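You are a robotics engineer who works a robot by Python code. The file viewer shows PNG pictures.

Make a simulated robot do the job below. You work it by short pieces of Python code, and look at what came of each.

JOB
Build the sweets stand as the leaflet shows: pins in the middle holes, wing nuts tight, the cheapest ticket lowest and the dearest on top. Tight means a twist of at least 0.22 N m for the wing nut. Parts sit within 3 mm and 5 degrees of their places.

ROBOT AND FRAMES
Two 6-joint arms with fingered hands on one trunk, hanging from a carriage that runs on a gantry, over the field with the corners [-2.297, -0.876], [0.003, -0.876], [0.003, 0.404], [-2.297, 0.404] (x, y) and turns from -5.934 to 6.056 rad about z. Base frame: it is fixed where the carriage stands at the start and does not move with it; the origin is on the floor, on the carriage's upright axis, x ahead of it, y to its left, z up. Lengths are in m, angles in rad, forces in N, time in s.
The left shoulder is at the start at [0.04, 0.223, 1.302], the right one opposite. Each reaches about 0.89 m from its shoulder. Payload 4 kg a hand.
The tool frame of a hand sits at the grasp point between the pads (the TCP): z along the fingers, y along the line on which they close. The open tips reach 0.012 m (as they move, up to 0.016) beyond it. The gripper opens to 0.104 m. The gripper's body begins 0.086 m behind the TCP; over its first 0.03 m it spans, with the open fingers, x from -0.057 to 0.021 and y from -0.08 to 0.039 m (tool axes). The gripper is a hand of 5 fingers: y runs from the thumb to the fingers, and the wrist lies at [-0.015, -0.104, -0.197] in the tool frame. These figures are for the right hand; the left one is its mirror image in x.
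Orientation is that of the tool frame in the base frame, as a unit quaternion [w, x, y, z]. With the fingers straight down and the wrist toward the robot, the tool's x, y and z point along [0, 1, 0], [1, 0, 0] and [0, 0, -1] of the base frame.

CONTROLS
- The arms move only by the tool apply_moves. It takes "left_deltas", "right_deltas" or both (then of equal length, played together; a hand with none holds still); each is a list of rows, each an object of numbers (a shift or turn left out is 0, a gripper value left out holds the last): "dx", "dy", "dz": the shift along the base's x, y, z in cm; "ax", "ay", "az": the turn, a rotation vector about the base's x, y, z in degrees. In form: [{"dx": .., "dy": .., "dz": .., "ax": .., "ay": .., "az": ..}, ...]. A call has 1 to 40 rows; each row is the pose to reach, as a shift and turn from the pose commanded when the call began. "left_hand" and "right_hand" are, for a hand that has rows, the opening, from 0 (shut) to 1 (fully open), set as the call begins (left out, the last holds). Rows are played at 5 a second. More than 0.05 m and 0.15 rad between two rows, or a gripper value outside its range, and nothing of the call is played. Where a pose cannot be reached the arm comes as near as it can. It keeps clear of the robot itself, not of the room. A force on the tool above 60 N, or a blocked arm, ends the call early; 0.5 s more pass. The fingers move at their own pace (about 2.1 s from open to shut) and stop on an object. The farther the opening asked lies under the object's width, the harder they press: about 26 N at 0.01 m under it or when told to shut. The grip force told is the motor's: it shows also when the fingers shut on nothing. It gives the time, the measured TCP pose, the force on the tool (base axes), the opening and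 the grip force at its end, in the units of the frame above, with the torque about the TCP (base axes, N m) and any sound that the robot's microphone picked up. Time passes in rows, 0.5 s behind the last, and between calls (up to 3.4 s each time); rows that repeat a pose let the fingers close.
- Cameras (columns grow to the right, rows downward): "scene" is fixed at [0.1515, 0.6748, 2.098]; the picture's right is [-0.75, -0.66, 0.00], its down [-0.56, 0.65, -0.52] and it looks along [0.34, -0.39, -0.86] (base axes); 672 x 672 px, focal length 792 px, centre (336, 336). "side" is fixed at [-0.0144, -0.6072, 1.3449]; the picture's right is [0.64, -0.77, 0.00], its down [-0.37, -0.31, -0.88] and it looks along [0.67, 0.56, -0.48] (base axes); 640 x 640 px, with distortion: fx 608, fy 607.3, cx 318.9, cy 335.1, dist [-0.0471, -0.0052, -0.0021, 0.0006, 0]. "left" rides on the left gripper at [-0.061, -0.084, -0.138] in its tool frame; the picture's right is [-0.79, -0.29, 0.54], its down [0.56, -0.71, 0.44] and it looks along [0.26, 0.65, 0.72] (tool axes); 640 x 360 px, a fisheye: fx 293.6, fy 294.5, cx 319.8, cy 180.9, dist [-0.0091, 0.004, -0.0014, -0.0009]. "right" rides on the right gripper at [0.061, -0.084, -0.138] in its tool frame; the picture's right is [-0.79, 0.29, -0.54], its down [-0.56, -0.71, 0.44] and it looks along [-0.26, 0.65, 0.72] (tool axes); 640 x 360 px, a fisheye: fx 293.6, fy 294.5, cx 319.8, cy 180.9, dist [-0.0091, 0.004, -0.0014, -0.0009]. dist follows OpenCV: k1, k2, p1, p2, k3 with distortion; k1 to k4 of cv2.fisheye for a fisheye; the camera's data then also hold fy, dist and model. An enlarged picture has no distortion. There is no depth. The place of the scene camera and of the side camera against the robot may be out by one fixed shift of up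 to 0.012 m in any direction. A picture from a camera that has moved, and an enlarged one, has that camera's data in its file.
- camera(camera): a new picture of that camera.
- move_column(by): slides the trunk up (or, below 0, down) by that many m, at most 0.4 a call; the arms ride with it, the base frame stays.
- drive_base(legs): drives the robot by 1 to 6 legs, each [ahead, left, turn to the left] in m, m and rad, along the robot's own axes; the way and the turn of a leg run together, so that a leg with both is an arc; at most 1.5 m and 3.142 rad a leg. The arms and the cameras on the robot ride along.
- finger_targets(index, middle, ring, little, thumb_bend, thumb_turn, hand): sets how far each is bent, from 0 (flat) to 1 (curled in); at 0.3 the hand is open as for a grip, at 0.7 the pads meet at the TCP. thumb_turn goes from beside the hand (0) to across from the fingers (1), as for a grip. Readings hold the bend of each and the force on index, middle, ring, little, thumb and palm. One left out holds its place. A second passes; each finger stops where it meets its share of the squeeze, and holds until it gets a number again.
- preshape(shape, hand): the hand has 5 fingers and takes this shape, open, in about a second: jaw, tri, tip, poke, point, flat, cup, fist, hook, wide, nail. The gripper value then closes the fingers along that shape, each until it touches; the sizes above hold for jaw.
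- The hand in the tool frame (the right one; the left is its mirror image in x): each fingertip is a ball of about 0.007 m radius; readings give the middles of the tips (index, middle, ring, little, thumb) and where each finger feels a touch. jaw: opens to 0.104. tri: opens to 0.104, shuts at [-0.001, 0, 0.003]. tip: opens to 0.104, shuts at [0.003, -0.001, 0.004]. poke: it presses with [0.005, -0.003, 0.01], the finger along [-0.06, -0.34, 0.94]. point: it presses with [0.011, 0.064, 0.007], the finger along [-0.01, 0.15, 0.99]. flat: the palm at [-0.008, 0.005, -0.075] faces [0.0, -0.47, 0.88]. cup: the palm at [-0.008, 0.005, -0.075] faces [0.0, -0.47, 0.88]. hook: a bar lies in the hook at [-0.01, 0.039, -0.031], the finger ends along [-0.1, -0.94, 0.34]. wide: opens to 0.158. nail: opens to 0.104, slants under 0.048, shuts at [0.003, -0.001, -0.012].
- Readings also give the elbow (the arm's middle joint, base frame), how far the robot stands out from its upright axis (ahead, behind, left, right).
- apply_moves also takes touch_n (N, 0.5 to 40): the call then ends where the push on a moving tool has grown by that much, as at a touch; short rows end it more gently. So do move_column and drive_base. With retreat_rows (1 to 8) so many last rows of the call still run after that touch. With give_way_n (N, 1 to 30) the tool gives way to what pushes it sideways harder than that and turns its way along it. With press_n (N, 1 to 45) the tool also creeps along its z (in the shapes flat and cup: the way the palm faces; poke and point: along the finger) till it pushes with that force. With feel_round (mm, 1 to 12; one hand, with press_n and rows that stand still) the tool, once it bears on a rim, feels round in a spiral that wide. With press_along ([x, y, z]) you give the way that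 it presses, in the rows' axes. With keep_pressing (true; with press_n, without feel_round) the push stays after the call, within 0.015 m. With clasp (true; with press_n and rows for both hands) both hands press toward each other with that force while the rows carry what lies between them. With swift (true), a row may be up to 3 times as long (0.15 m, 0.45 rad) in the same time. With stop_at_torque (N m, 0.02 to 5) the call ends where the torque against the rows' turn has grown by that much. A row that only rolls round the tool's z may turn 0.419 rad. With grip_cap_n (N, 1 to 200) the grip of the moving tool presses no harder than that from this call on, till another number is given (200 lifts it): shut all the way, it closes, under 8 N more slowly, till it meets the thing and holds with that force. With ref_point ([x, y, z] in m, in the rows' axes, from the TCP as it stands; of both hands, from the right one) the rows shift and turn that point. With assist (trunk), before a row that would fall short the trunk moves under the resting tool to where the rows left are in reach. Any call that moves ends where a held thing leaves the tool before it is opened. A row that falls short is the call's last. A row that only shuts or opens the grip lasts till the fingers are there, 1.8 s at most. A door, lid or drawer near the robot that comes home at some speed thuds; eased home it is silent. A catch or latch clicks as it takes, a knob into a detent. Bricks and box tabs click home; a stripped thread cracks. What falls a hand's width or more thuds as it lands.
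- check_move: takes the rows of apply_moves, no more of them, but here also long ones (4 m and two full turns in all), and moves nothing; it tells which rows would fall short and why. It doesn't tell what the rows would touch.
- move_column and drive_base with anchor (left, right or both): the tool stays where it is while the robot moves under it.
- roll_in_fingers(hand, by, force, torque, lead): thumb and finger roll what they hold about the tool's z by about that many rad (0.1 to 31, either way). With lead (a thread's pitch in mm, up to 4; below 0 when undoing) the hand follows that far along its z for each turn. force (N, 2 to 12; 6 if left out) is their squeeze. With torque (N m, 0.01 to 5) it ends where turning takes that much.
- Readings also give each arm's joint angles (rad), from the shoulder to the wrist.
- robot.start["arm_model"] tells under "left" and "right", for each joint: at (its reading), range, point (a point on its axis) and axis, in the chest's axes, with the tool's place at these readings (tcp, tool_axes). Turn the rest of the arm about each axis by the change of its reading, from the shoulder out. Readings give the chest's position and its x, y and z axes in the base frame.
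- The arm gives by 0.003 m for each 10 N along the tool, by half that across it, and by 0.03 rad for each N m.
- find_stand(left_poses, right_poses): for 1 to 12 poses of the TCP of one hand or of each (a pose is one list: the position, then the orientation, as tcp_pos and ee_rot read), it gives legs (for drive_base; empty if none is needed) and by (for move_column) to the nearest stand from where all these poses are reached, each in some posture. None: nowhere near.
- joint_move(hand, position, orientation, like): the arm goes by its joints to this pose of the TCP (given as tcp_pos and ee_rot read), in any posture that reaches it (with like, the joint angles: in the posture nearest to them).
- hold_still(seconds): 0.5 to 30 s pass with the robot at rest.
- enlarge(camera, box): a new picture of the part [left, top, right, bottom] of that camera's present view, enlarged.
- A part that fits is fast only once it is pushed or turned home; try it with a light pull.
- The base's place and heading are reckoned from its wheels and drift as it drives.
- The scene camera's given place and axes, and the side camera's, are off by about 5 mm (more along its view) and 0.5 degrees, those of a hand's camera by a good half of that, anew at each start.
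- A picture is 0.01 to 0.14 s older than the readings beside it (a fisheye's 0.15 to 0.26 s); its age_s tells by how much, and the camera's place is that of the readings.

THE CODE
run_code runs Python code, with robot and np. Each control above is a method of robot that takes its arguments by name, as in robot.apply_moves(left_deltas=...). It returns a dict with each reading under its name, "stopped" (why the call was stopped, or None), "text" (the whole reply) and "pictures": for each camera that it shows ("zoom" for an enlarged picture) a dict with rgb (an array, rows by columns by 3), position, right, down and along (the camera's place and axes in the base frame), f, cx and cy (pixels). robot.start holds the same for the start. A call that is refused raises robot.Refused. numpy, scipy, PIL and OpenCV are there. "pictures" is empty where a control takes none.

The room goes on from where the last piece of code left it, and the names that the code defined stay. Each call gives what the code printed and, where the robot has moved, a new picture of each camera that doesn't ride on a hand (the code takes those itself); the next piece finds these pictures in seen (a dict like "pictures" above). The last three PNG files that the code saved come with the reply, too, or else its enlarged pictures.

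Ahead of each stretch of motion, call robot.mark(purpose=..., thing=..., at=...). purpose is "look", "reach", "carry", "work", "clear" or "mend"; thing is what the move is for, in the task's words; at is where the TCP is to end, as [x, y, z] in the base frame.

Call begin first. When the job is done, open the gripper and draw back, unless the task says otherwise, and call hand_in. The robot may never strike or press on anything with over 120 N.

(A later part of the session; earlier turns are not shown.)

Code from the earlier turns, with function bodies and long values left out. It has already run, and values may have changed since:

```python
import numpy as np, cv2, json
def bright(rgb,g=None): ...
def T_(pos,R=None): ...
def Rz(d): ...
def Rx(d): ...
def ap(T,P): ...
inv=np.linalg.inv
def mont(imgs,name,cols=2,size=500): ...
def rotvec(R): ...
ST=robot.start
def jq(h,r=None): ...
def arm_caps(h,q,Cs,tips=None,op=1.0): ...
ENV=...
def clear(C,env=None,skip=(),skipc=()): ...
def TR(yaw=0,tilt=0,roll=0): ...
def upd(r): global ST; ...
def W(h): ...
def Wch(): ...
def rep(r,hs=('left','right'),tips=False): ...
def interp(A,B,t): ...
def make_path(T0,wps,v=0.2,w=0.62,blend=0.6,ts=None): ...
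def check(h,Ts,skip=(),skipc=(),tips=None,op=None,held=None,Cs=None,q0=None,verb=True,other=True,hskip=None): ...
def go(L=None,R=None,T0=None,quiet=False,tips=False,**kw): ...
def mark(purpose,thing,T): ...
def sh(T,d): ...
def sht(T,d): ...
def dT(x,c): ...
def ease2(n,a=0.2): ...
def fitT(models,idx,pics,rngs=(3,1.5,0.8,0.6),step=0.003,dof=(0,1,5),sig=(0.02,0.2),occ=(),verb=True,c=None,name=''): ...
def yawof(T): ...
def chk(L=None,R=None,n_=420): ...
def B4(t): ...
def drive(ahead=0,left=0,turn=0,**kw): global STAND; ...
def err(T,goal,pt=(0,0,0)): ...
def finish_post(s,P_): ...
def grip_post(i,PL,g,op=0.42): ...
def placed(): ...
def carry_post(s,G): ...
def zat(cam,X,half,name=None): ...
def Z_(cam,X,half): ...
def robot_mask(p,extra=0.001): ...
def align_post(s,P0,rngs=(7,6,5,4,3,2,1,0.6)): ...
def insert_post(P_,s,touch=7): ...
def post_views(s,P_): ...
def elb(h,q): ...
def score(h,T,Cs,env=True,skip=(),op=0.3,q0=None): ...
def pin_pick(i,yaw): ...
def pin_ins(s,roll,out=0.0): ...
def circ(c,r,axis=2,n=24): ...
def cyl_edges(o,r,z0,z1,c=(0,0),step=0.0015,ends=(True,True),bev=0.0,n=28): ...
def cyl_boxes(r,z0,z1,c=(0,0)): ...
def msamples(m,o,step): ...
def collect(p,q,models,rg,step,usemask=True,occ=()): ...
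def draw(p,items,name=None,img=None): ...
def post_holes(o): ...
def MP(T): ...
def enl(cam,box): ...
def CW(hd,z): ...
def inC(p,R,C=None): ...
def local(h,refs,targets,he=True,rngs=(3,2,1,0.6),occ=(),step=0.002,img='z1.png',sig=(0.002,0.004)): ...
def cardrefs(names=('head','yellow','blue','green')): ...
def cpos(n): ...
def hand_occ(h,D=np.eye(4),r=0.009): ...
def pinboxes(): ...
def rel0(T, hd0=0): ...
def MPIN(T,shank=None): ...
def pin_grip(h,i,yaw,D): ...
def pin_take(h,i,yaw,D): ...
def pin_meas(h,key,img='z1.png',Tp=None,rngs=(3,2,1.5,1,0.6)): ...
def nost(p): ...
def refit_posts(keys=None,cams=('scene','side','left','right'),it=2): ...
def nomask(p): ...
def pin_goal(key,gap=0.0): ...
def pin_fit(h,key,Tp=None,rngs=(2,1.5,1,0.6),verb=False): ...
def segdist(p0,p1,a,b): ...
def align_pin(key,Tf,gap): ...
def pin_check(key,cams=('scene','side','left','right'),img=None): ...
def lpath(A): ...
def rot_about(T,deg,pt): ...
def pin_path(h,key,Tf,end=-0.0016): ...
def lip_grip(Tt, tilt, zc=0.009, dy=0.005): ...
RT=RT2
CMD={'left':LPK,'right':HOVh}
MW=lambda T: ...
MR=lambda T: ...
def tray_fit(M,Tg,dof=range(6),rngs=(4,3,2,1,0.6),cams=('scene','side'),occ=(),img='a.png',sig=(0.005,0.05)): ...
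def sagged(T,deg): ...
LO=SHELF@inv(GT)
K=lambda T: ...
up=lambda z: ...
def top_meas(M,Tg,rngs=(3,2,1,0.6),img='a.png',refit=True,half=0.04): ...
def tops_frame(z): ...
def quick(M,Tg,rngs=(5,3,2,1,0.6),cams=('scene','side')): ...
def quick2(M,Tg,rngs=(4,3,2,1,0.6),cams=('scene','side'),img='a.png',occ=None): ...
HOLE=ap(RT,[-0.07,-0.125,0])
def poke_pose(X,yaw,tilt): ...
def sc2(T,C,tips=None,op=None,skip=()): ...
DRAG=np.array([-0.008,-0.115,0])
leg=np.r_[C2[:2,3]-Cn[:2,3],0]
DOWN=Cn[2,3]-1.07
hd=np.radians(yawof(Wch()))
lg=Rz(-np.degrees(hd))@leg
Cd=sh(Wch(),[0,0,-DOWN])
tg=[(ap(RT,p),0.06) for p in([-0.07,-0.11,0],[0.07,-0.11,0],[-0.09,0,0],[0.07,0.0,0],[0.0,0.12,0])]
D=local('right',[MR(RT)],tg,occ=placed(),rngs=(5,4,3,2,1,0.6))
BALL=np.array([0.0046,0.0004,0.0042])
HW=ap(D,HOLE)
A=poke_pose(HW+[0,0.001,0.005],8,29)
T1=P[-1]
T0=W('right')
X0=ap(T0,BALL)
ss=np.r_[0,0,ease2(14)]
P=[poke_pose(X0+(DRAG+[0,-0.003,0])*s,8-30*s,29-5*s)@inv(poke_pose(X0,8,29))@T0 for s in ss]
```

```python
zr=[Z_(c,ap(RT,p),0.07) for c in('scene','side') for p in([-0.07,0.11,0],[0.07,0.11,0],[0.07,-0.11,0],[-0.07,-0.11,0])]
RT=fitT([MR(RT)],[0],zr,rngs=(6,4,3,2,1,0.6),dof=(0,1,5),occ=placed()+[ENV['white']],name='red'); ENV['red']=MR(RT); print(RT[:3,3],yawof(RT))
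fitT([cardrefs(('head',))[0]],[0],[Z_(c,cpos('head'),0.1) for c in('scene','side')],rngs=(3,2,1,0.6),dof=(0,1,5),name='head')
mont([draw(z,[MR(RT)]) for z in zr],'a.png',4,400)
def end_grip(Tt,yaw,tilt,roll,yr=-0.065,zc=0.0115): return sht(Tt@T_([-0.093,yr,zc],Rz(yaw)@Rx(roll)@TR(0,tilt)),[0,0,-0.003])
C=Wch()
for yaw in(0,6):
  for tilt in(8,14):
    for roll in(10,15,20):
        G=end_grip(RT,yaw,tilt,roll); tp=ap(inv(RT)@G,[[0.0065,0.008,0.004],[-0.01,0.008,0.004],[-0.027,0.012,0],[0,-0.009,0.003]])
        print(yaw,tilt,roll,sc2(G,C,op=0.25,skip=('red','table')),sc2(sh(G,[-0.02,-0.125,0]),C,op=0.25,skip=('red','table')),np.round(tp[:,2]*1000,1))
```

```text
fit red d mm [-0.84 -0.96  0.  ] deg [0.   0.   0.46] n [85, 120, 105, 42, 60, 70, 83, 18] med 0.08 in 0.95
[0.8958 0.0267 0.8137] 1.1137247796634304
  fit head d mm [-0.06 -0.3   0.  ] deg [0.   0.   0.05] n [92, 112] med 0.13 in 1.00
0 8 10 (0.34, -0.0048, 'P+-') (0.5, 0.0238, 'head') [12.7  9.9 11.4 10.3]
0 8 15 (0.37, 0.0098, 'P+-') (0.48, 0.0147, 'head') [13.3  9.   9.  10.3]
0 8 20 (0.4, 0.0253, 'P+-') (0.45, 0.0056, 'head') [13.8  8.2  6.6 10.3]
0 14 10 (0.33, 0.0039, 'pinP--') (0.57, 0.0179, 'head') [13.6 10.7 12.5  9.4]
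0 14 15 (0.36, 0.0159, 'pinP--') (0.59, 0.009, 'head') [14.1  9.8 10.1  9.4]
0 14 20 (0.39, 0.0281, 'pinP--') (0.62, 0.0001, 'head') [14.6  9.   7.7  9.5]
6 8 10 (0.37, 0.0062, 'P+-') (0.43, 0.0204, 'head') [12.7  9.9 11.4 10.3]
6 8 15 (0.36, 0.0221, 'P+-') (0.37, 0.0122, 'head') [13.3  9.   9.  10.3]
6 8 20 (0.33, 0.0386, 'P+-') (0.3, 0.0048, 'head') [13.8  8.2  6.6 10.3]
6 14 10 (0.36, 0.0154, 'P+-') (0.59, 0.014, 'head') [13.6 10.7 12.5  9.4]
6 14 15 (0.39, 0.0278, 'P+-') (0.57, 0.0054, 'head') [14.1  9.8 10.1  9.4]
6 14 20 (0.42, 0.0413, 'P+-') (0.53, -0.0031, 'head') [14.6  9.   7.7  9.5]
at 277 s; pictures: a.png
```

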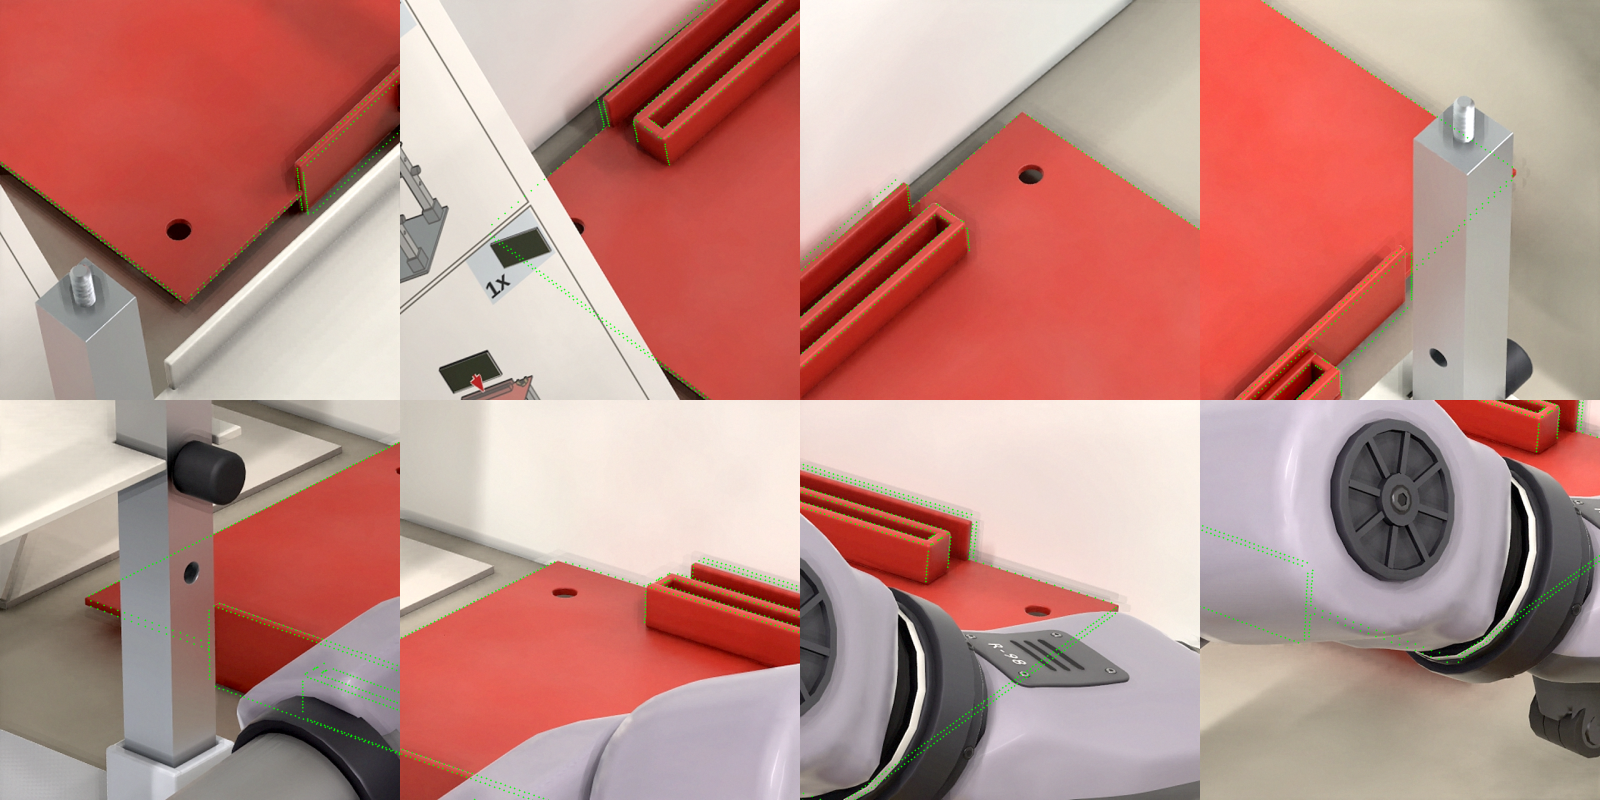

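```python
GE=end_grip(RT,5,13,15); DR2=np.array([-0.012,-0.118,0])
print(sc2(sh(GE,DR2),C,op=0.05,skip=('red','table')))
T0=W('right'); a=sh(T0,[0,0.015,0.055]); P0=make_path(T0,[(sh(T0,[0,0.002,0.015]),0.06),a],v=0.12,blend=0.4)
PG=sh(GE,[0,0,0.03]); P1=make_path(a,[sh(interp(a,PG,0.5),[0,-0.01,0.005]),(sh(PG,[0,0,0.004]),0.12),(PG,0.03)],v=0.15,w=0.45)+[PG]
q=check('right',P0,skip=('table',)); print(clear(arm_caps('right',q,C,op=1.0))); q=check('right',P1,op=0.6,q0=q)
if q is not None and chk(R=P0+P1):
    mark('mend','red top',GE); go(R=P0,quiet=True); upd(robot.preshape(shape='jaw',hand='right'))
    go(R=P1,T0={'right':a},right_hand=0.22,tips=True)
    tg=[(ap(RT,p),0.05) for p in([-0.09,-0.04,0],[0.07,-0.08,0],[-0.09,0.04,0],[0.07,0.0,0],[0.0,0.12,0])]
    D=local('right',[MR(RT)],tg,occ=placed(),rngs=(4,3,2,1,0.6)); print((ap(D,GE[:3,3])-GE[:3,3])*1000,np.degrees(rotvec(D[:3,:3])))
```

```text
(0.5, 0.0122, 'head')
  right 6 rows; margin 0.41 maxdq 0.04 clear (0.0129, 'head', 'palm', 0) self (0.336, 'upper', 'upper', 0) held (9,) q [ 1.01  0.05  0.86 -0.37 -0.87  0.45]
(0.0297, 'table', 't4')
  right 12 rows; margin 0.39 maxdq 0.10 clear (0.0249, 'P+-', 'wh', 10) self (0.336, 'upper', 'upper', 0) held (9,) q [ 1.08 -0.02  0.91  0.26 -1.12  0.02]
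  check_move: every row is in reach
t 282.3 stopped: None
  right [ 0.8022 -0.0433  0.8562] F [0.7, 0.4, -0.2] M [0.01, -0.01, 0.03] w 0.0238 grip 0.0 jaw ff [0.0, 0.0, 0.1, 0.0, 0.0, 0.0]
   tips [[0.0069, 0.0184, 0.0036], [-0.0097, 0.0187, 0.005], [-0.0266, 0.0198, 0.0007], [-0.0473, 0.0191, -0.0126], [0.001, -0.0199, 0.0031]] bend [0.61, 0.62, 0.61, 0.61, 0.6, 1.0]
   right joints allow a turn about the tool's z of: [1.047, -0.524]
  locate right d mm [-1.9   1.49 -1.66] deg [-0.23 -0.3  -0.15] n 659 med 0.11
[ 1.1392 -0.547   0.9829] [0.2328 0.2951 0.1496]
at 282 s; pictures: scene, side, z1.png
```

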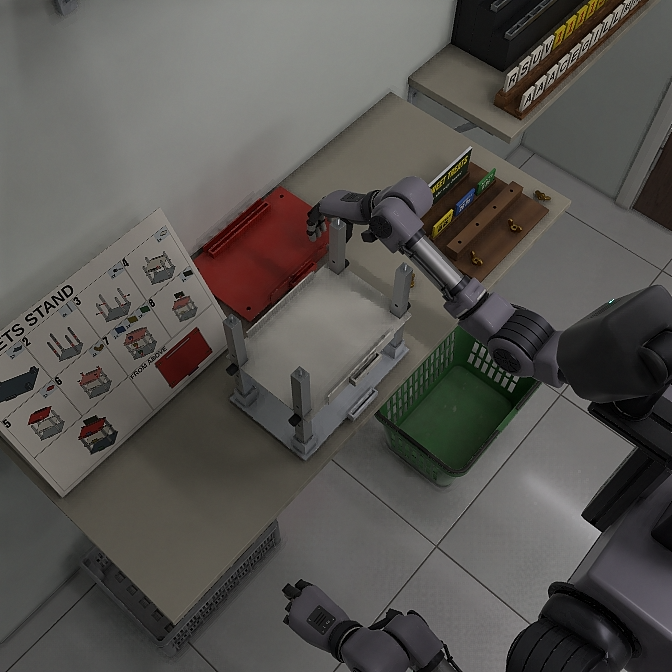

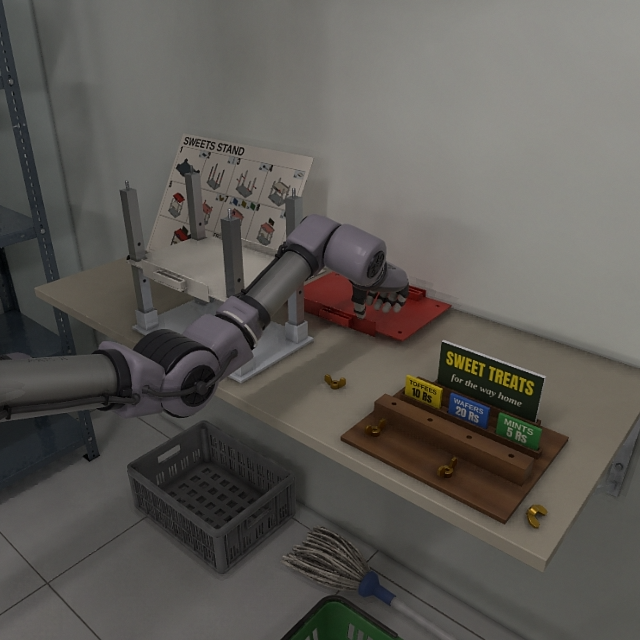

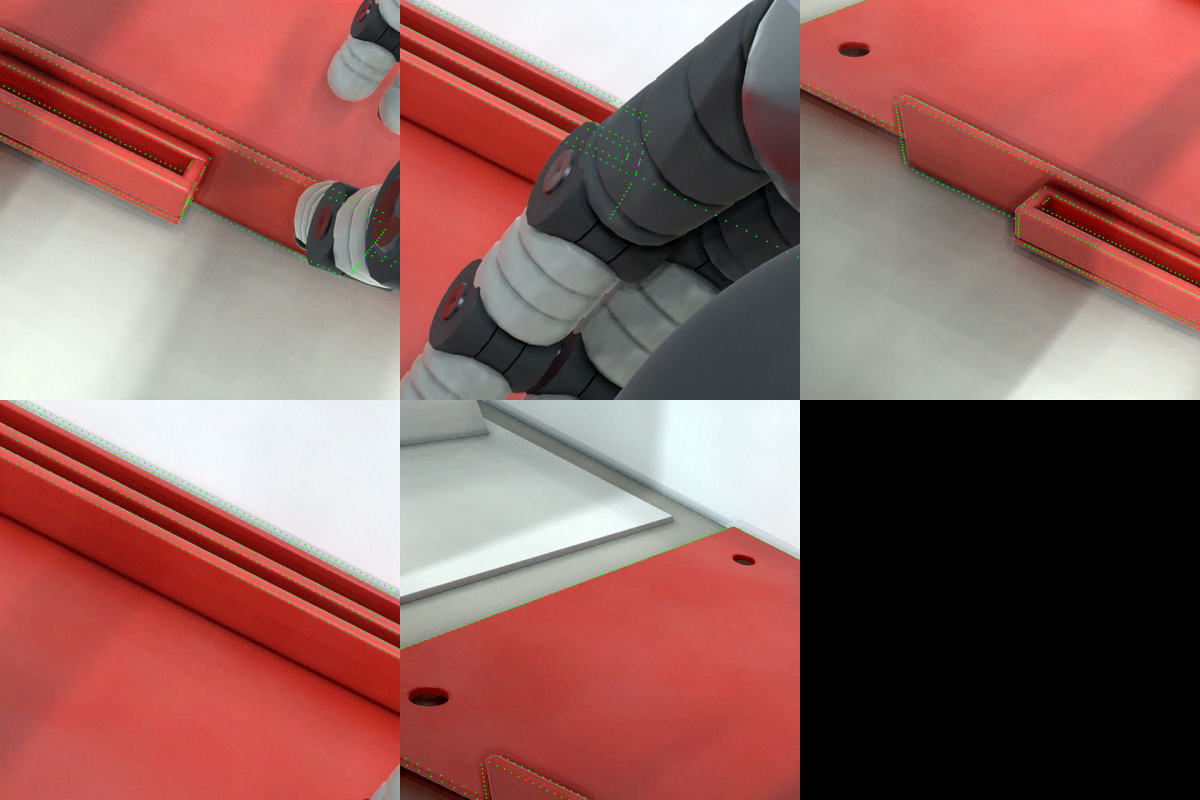

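```python
G=T_(ap(D,GE[:3,3])+[0,0,0.0005],GE[:3,:3]); T0=W('right')
P=make_path(T0,[(G,0.04)],blend=0.4)
r=go(R=P,touch_n=4,quiet=True); print(r['stopped'])
if not r['stopped']:
    r=go(R=[G]*3,T0={'right':G},right_hand=0.0,tips=True); CMD['right']=G
mont([bright(Z_(c,GE[:3,3]+[0,0,0.0],0.04)['rgb']) for c in('scene','side','right')],'a.png',3,500)
```

```text
None
t 285.9 stopped: None
  right [ 0.8049 -0.0396  0.8289] F [-0.8, 1.3, 1.9] M [-0.02, -0.03, 0.08] w 0.0 grip 25.2 jaw ff [11.7, 7.3, 4.9, 0.0, 22.9, 0.1]
   tips [[0.0062, 0.0048, 0.0044], [-0.0096, 0.004, 0.0045], [-0.0262, 0.0002, -0.0015], [-0.0427, 0.0012, -0.0115], [0.0005, -0.007, 0.0022]] bend [0.71, 0.71, 0.72, 0.72, 0.68, 1.0]
   right_touch: [[0.0061, 0.0015, 0.0031], [-0.0102, -0.0003, 0.003], [-0.0238, -0.0016, 0.0036], -, [-0.0007, -0.0031, 0.0036]] | right joints allow a turn about the tool's z of: [1.047, -0.524]
at 286 s; pictures: scene, side, a.png
```

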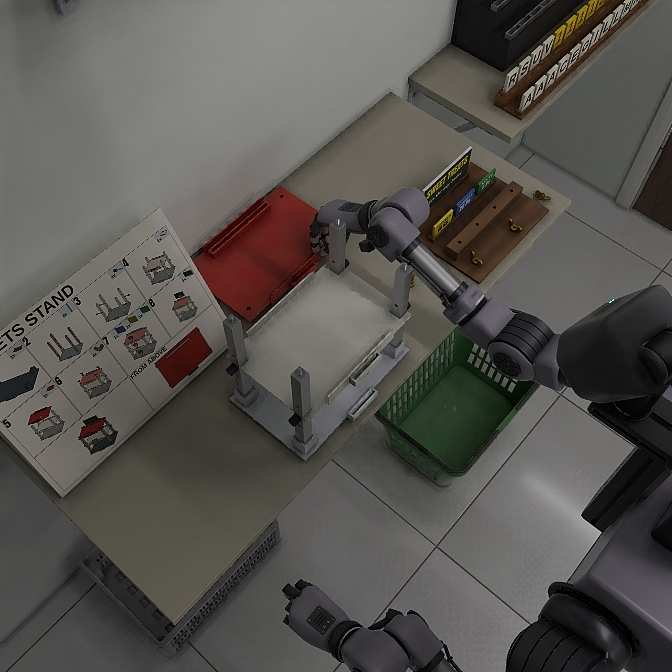

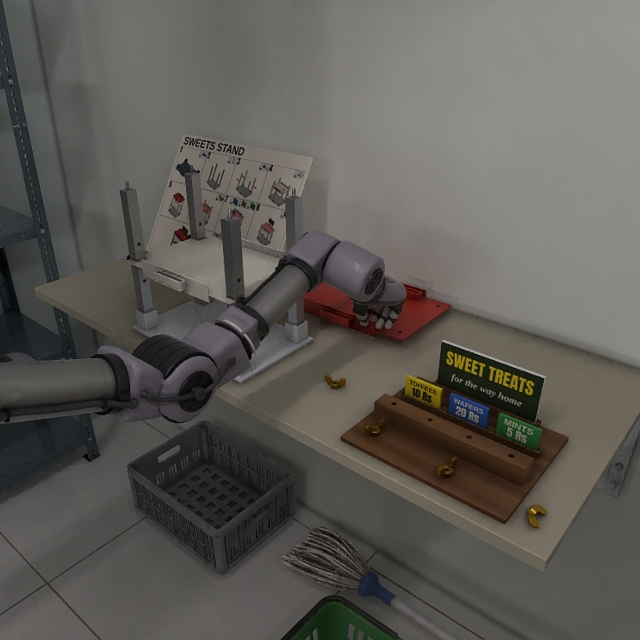

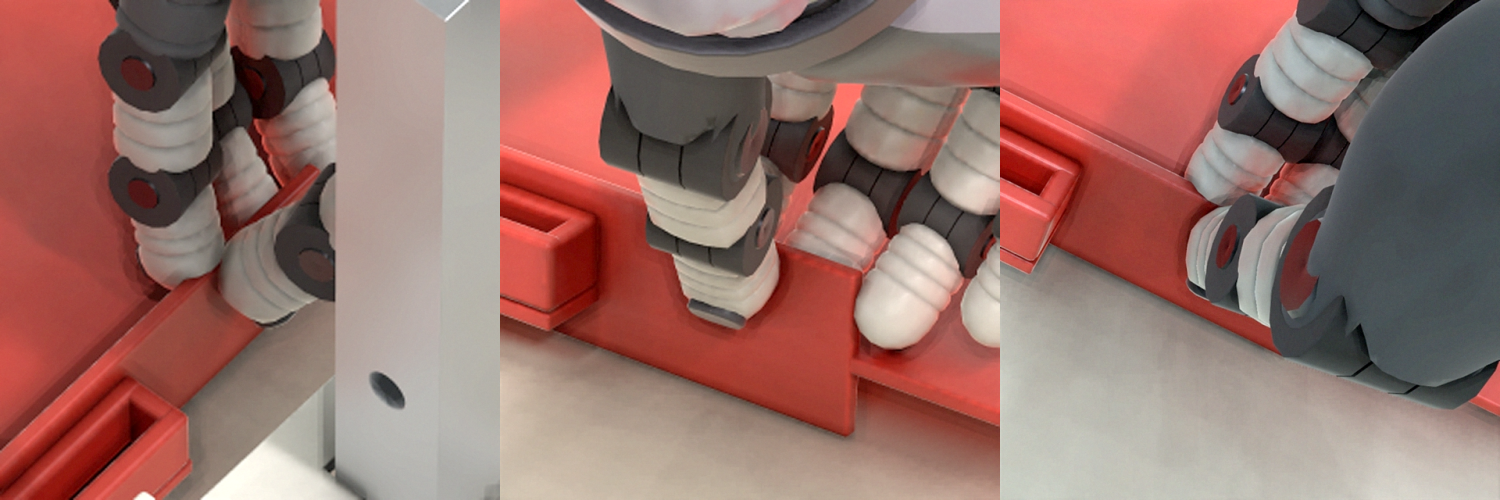

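```python
E=sh(G,DR2+[0,0,0.0015])
P=make_path(G,[(sh(G,[-0.01,-0.025,0.002]),0.05),(E,0.06)])
mark('work','red top',E); r=go(R=P,T0=CMD,tips=True); CMD['right']=E
best=None
zr=[z for z in (Z_(c,ap(sh(RT,DR2),p),0.08) for c in('scene','side') for p in([-0.07,0.11,0],[0.07,0.11,0],[0.07,-0.11,0],[-0.07,-0.11,0])) if z is not None]
Tg=dT(np.r_[DR2,0,0,np.radians(5)],GE[:3,3])@RT
mont([draw(z,[MR(Tg)]) for z in zr],'a.png',4,400)
```

```text
t 289.0 stopped: None
  right [ 0.7937 -0.1578  0.8301] F [-1.3, 0.4, -2.0] M [-0.05, 0.0, 0.12] w 0.0 grip 25.7 jaw ff [11.5, 8.5, 4.4, 0.0, 22.3, 0.0]
   tips [[0.0056, 0.0047, 0.0036], [-0.0096, 0.004, 0.0045], [-0.0264, 0.0016, 0.0002], [-0.0427, 0.0012, -0.0115], [0.0005, -0.007, 0.0022]] bend [0.71, 0.71, 0.72, 0.72, 0.68, 1.0]
   right_touch: [[0.0065, 0.001, 0.0029], [-0.0096, 0.0004, 0.003], [-0.0233, 0.0002, 0.0029], -, [-0.0006, -0.003, 0.0025]] | right joints allow a turn about the tool's z of: [1.222, -0.349]
at 289 s; pictures: scene, side, a.png
```

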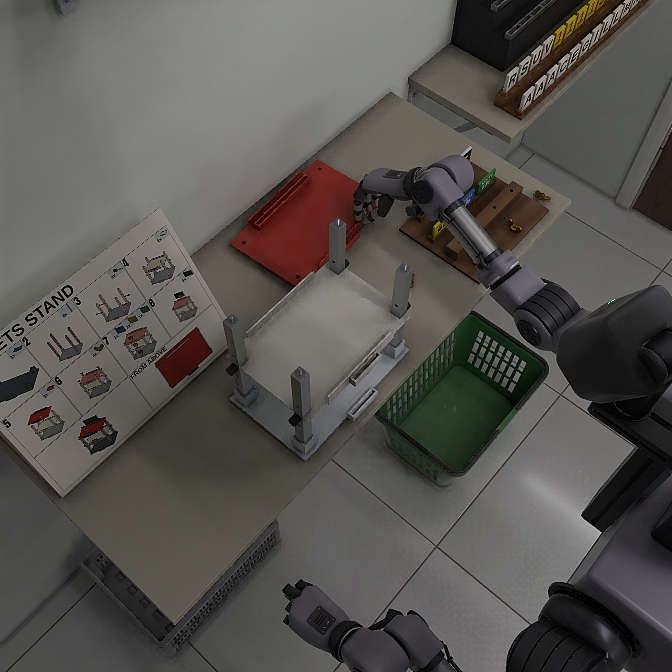

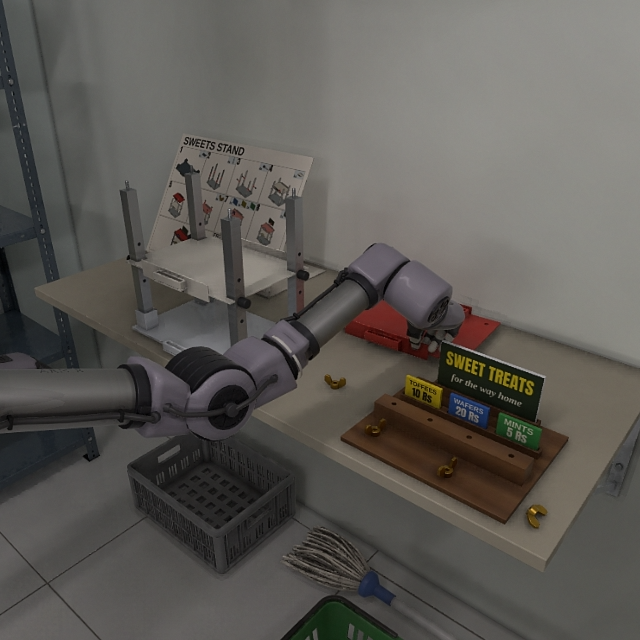

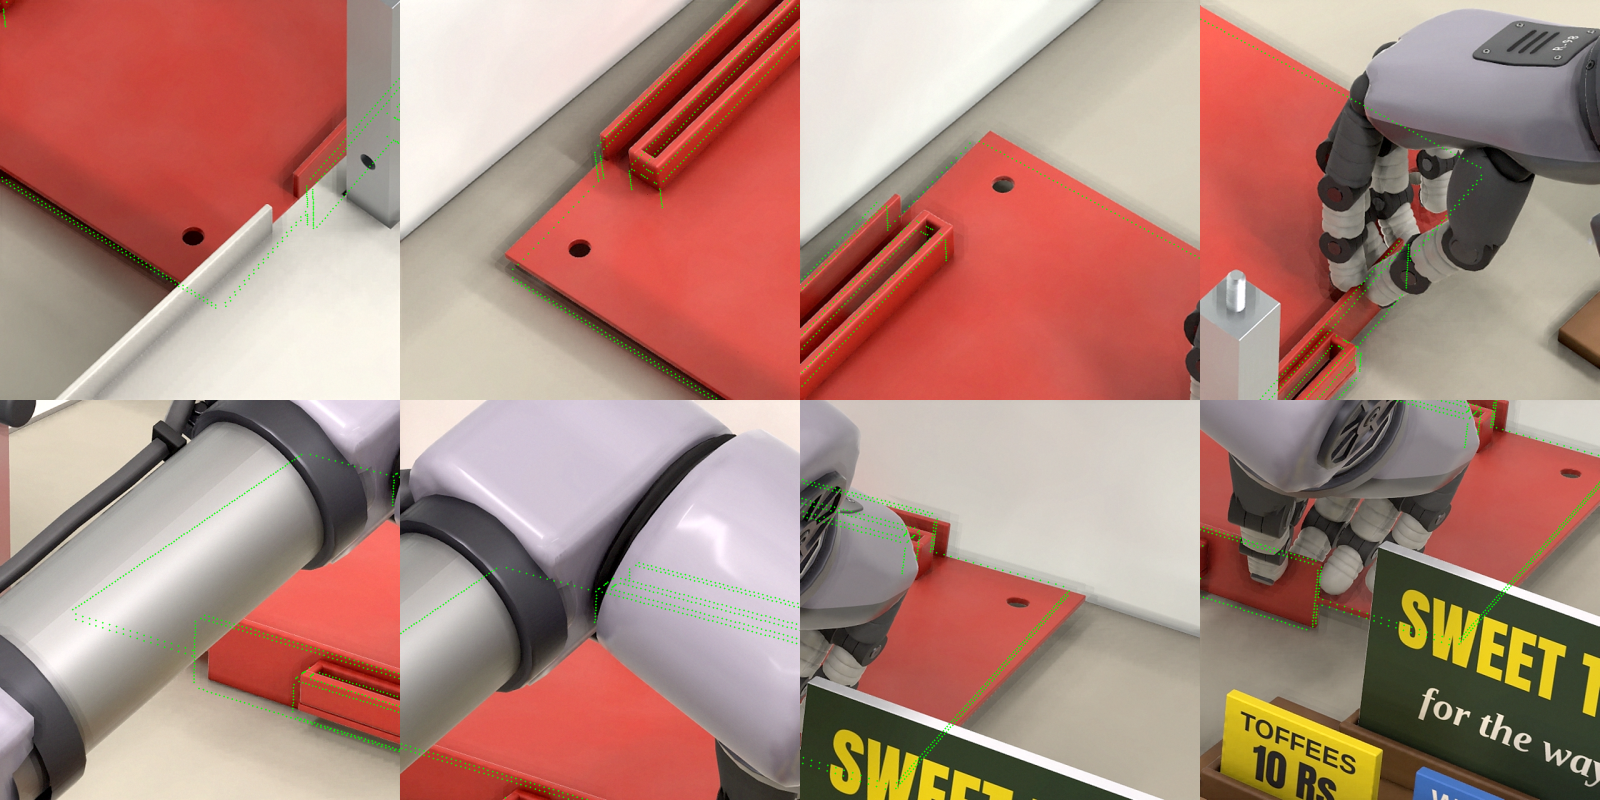

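```python
Tg=dT(np.r_[DR2+[0.001,0,0.001],0,0,np.radians(3.3)],GE[:3,3])@RT
RTn=fitT([MR(Tg)],[0],zr,rngs=(6,4,3,2,1,0.6),dof=range(6),occ=placed()+[ENV['white'],ENV['head']],name='red'); print(RTn[:3,3],np.degrees(rotvec(RTn[:3,:3])))
RT=T_(np.r_[RTn[:2,3],0.8137],Rz(yawof(RTn))); ENV['red']=MR(RT)
for tl in(12,16,20):
  for yw in(0,4):
    G=lip_grip(RT@T_([-0.099,0,0],Rz(yw))@T_([0.099,0,0]),tl); print(tl,yw,sc2(G,C,op=0.3,skip=('red','table')),sc2(sh(G,[0,0,0.1]),C,op=0.3,skip=('red','table')))
mont([draw(z,[MR(RTn)]) for z in zr],'a.png',4,400)
```

```text
fit red d mm [ 0.42 -1.02 -1.05] deg [-0.06  0.27 -0.4 ] n [56, 170, 127, 53, 54, 17, 93, 78] med 0.10 in 0.96
[ 0.8811 -0.0871  0.8137] [-0.0524  0.271   4.0106]
12 0 (0.38, 0.0254, 'pinP--') (0.38, 0.0387, 'P--')
12 4 (0.4, 0.0353, 'pinP--') (0.4, 0.048, 'P--')
16 0 (0.38, 0.0246, 'pinP--') (0.38, 0.0391, 'P--')
16 4 (0.4, 0.035, 'pinP--') (0.4, 0.0482, 'P--')
20 0 (0.38, 0.0245, 'pinP--') (0.38, 0.0302, 'P--')
20 4 (0.41, 0.0363, 'pinP--') (0.41, 0.0401, 'P--')
at 289 s; pictures: a.png
```

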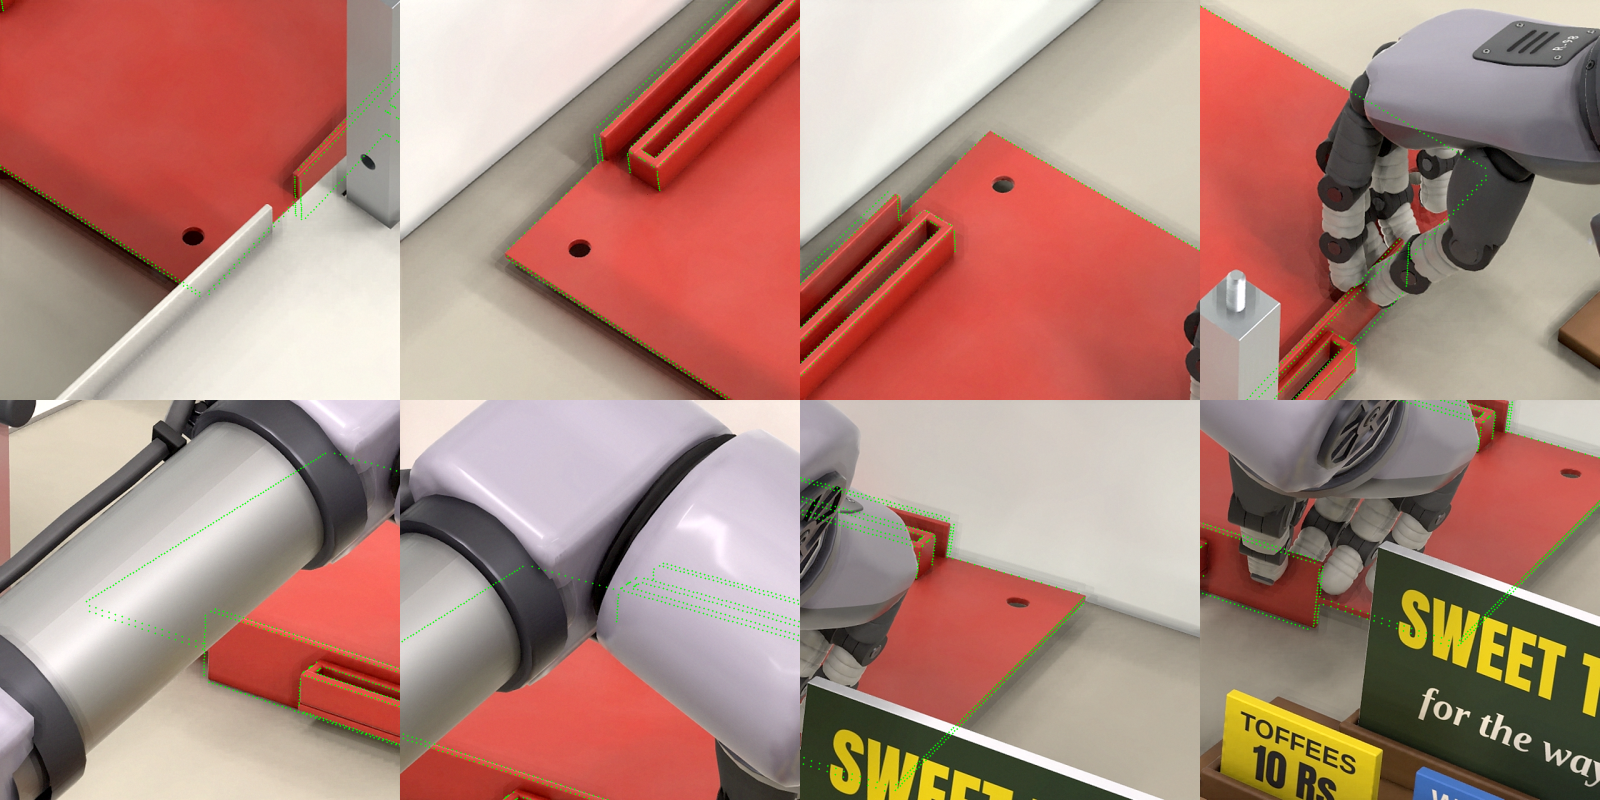

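```python
GR=lip_grip(RT,19,zc=0.0072); G=T_(ap(D,GR[:3,3]),GR[:3,:3])
E0=sh(E,[0,0,-0.001]); mark('reach','red top',G)
go(R=[E0,E0],T0=CMD,right_hand=0.3,quiet=True)
m1=interp(E0,G,0.25); m1[0,3]=G[0,3]+0.003; m1[2,3]+=0.004; m2=sh(G,[0,-0.004,0.005])
P=make_path(E0,[(m1,0.06),(m2,0.07),(G,0.02)],w=0.35,blend=0.4)
check('right',P,op=0.3,skip=('red',))
r=go(R=P,T0={'right':E0},tips=True); CMD['right']=G
tg=[(ap(RT,p),0.05) for p in([-0.09,0.06,0],[0.07,0.06,0],[-0.07,0.12,0],[0.07,0.12,0])]
zr=[z for z in (Z_(c,ap(RT,p),0.08) for c in('scene','side') for p in([-0.07,0.11,0],[0.07,0.11,0],[0.07,-0.11,0],[-0.07,-0.11,0])) if z is not None]
RT=fitT([MR(RT)],[0],zr,rngs=(3,2,1,0.6),dof=(0,1,5),occ=placed()+[ENV['white'],ENV['head']],name='red')
D=local('right',[MR(RT)],tg,occ=placed(),rngs=(4,3,2,1,0.6)); Ht=inv(D)@W('right'); print(np.round(ap(inv(RT)@Ht,ST['right_fingertips'])*1000,1))
```

```text
right 9 rows; margin 0.38 maxdq 0.09 clear (0.0077, 'table', 't4', 8) self (0.336, 'upper', 'upper', 0) held (9,) q [ 0.87 -0.02  1.15  0.04 -1.05 -0.06]
t 292.0 stopped: None
  right [ 0.7832 -0.0886  0.8237] F [-0.3, 0.5, -0.4] M [0.03, -0.04, 0.0] w 0.0319 grip 0.0 jaw ff [0.0, 0.0, 0.0, 0.0, 0.0, 0.1]
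   tips [[0.0086, 0.0223, 0.0039], [-0.0099, 0.0218, 0.0033], [-0.0283, 0.0232, 0.0004], [-0.0484, 0.0233, -0.0122], [0.0003, -0.0239, 0.003]] bend [0.58, 0.58, 0.58, 0.58, 0.57, 1.0]
   right joints allow a turn about the tool's z of: [1.396, -1.047]
  fit red d mm [-0.48  0.1   0.  ] deg [ 0.    0.   -0.09] n [54, 203, 131, 63, 45, 15, 144, 135] med 0.11 in 0.95
  locate right d mm [ 1.18  1.84 -0.79] deg [ 0.06 -0.12 -0.2 ] n 529 med 0.08
[[ -73.6   15.    13.1]
 [ -74.4   -3.5   13.5]
 [ -74.1  -21.9   16.6]
 [ -78.2  -42.    28.4]
 [-117.6    7.    -1.3]]
at 292 s; pictures: scene, side, z1.png
```

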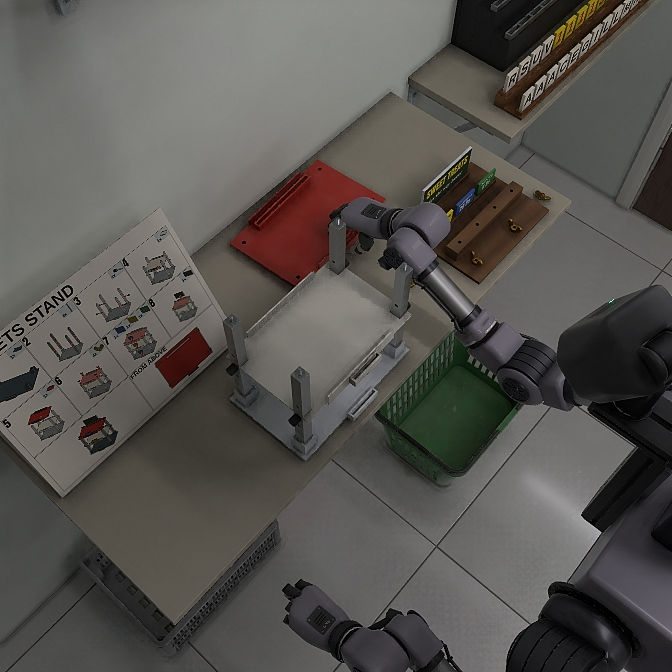

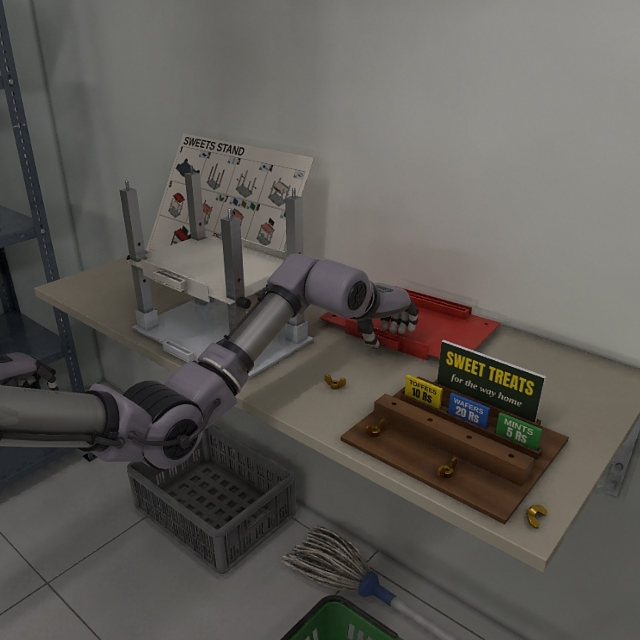

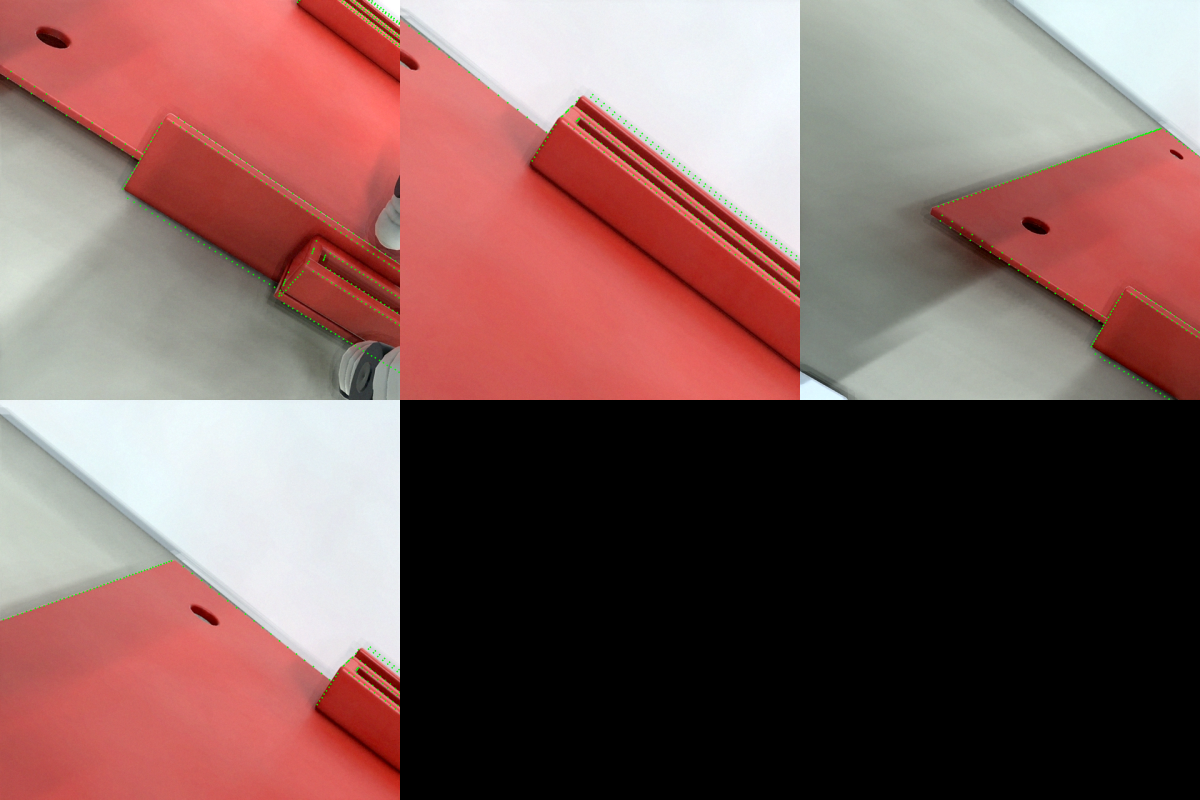

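```python
T0=W('right'); G=sh(T0,[-0.003,-0.0028,0.001])
go(R=[interp(T0,G,0.6),G],quiet=True)
r=go(R=[G]*4,T0={'right':G},right_hand=0.0,tips=True); CMD['right']=G
ff=r['right_finger forces']
if ff[4]>20 and ff[0]>3 and ff[1]>3:
    def tilt_about(T,deg,d): return dT(np.r_[d,RT[:3,:3]@[0,-np.radians(deg),0]],T[:3,3])@T
    L1=tilt_about(G,5,[0,0,0.035]); mark('carry','red top',sh(LO,[0,0,0.127]))
    r=go(R=make_path(G,[(L1,0.03)],blend=0.4)+[L1],T0=CMD,tips=True); CMD['right']=L1
    Tt=tray_fit(MR,sagged(sh(RT,[0,0,0.034]),3),rngs=(8,6,4,3,2,1,0.6),occ=placed()+[ENV['white'],ENV['head']])
    err(Tt,RT); print('back lip corners z',ap(Tt,[[0.093,0.085,-0.0145],[0.093,-0.085,-0.0145]])[:,2])
```

```text
t 295.0 stopped: None
  right [ 0.7801 -0.0911  0.8247] F [0.3, 0.5, 0.0] M [-0.03, 0.13, 0.02] w 0.0126 grip 26.3 jaw ff [12.8, 7.3, 3.3, 0.1, 23.9, 0.1]
   tips [[0.0063, 0.0126, 0.0047], [-0.0101, 0.0126, 0.0039], [-0.0268, 0.0145, -0.0004], [-0.0458, 0.0079, -0.0123], [0.0003, -0.0139, 0.0027]] bend [0.66, 0.65, 0.65, 0.7, 0.63, 1.0]
   right_touch: [[0.0069, 0.0094, 0.0027], [-0.0105, 0.0085, 0.0015], [-0.0267, 0.0102, -0.0007], -, [0.0, -0.0096, 0.0028]] | right joints allow a turn about the tool's z of: [1.396, -1.047]
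t 297.1 stopped: None
  right [ 0.7803 -0.0904  0.8597] F [-0.3, 0.2, -3.5] M [0.02, 0.32, -0.01] w 0.0115 grip 26.1 jaw ff [15.6, 8.8, 2.6, 0.1, 27.0, 0.0]
   tips [[0.007, 0.0144, 0.0044], [-0.0098, 0.0137, 0.005], [-0.0265, 0.015, 0.0008], [-0.0458, 0.0079, -0.0123], [0.001, -0.0131, 0.0026]] bend [0.64, 0.65, 0.65, 0.7, 0.63, 1.0]
   right_touch: [[0.0072, 0.0117, 0.0017], [-0.0103, 0.0096, 0.0025], [-0.0265, 0.0079, -0.0001], -, [0.001, -0.0088, 0.0042]] | right joints allow a turn about the tool's z of: [1.745, -1.222]
  fit tray d mm [ 0.44 -7.01  1.29] deg [ 1.11 -0.16 -4.4 ] n [54, 152, 130, 48, 2, 3, 169, 143] med 0.08 in 0.98
  off at point (mm, goal axes) [-0.65 -7.03 30.12] rot deg [ 1.21  2.77 -4.37]
back lip corners z [0.8264 0.8231]
at 297 s; pictures: scene, side, a.png
```

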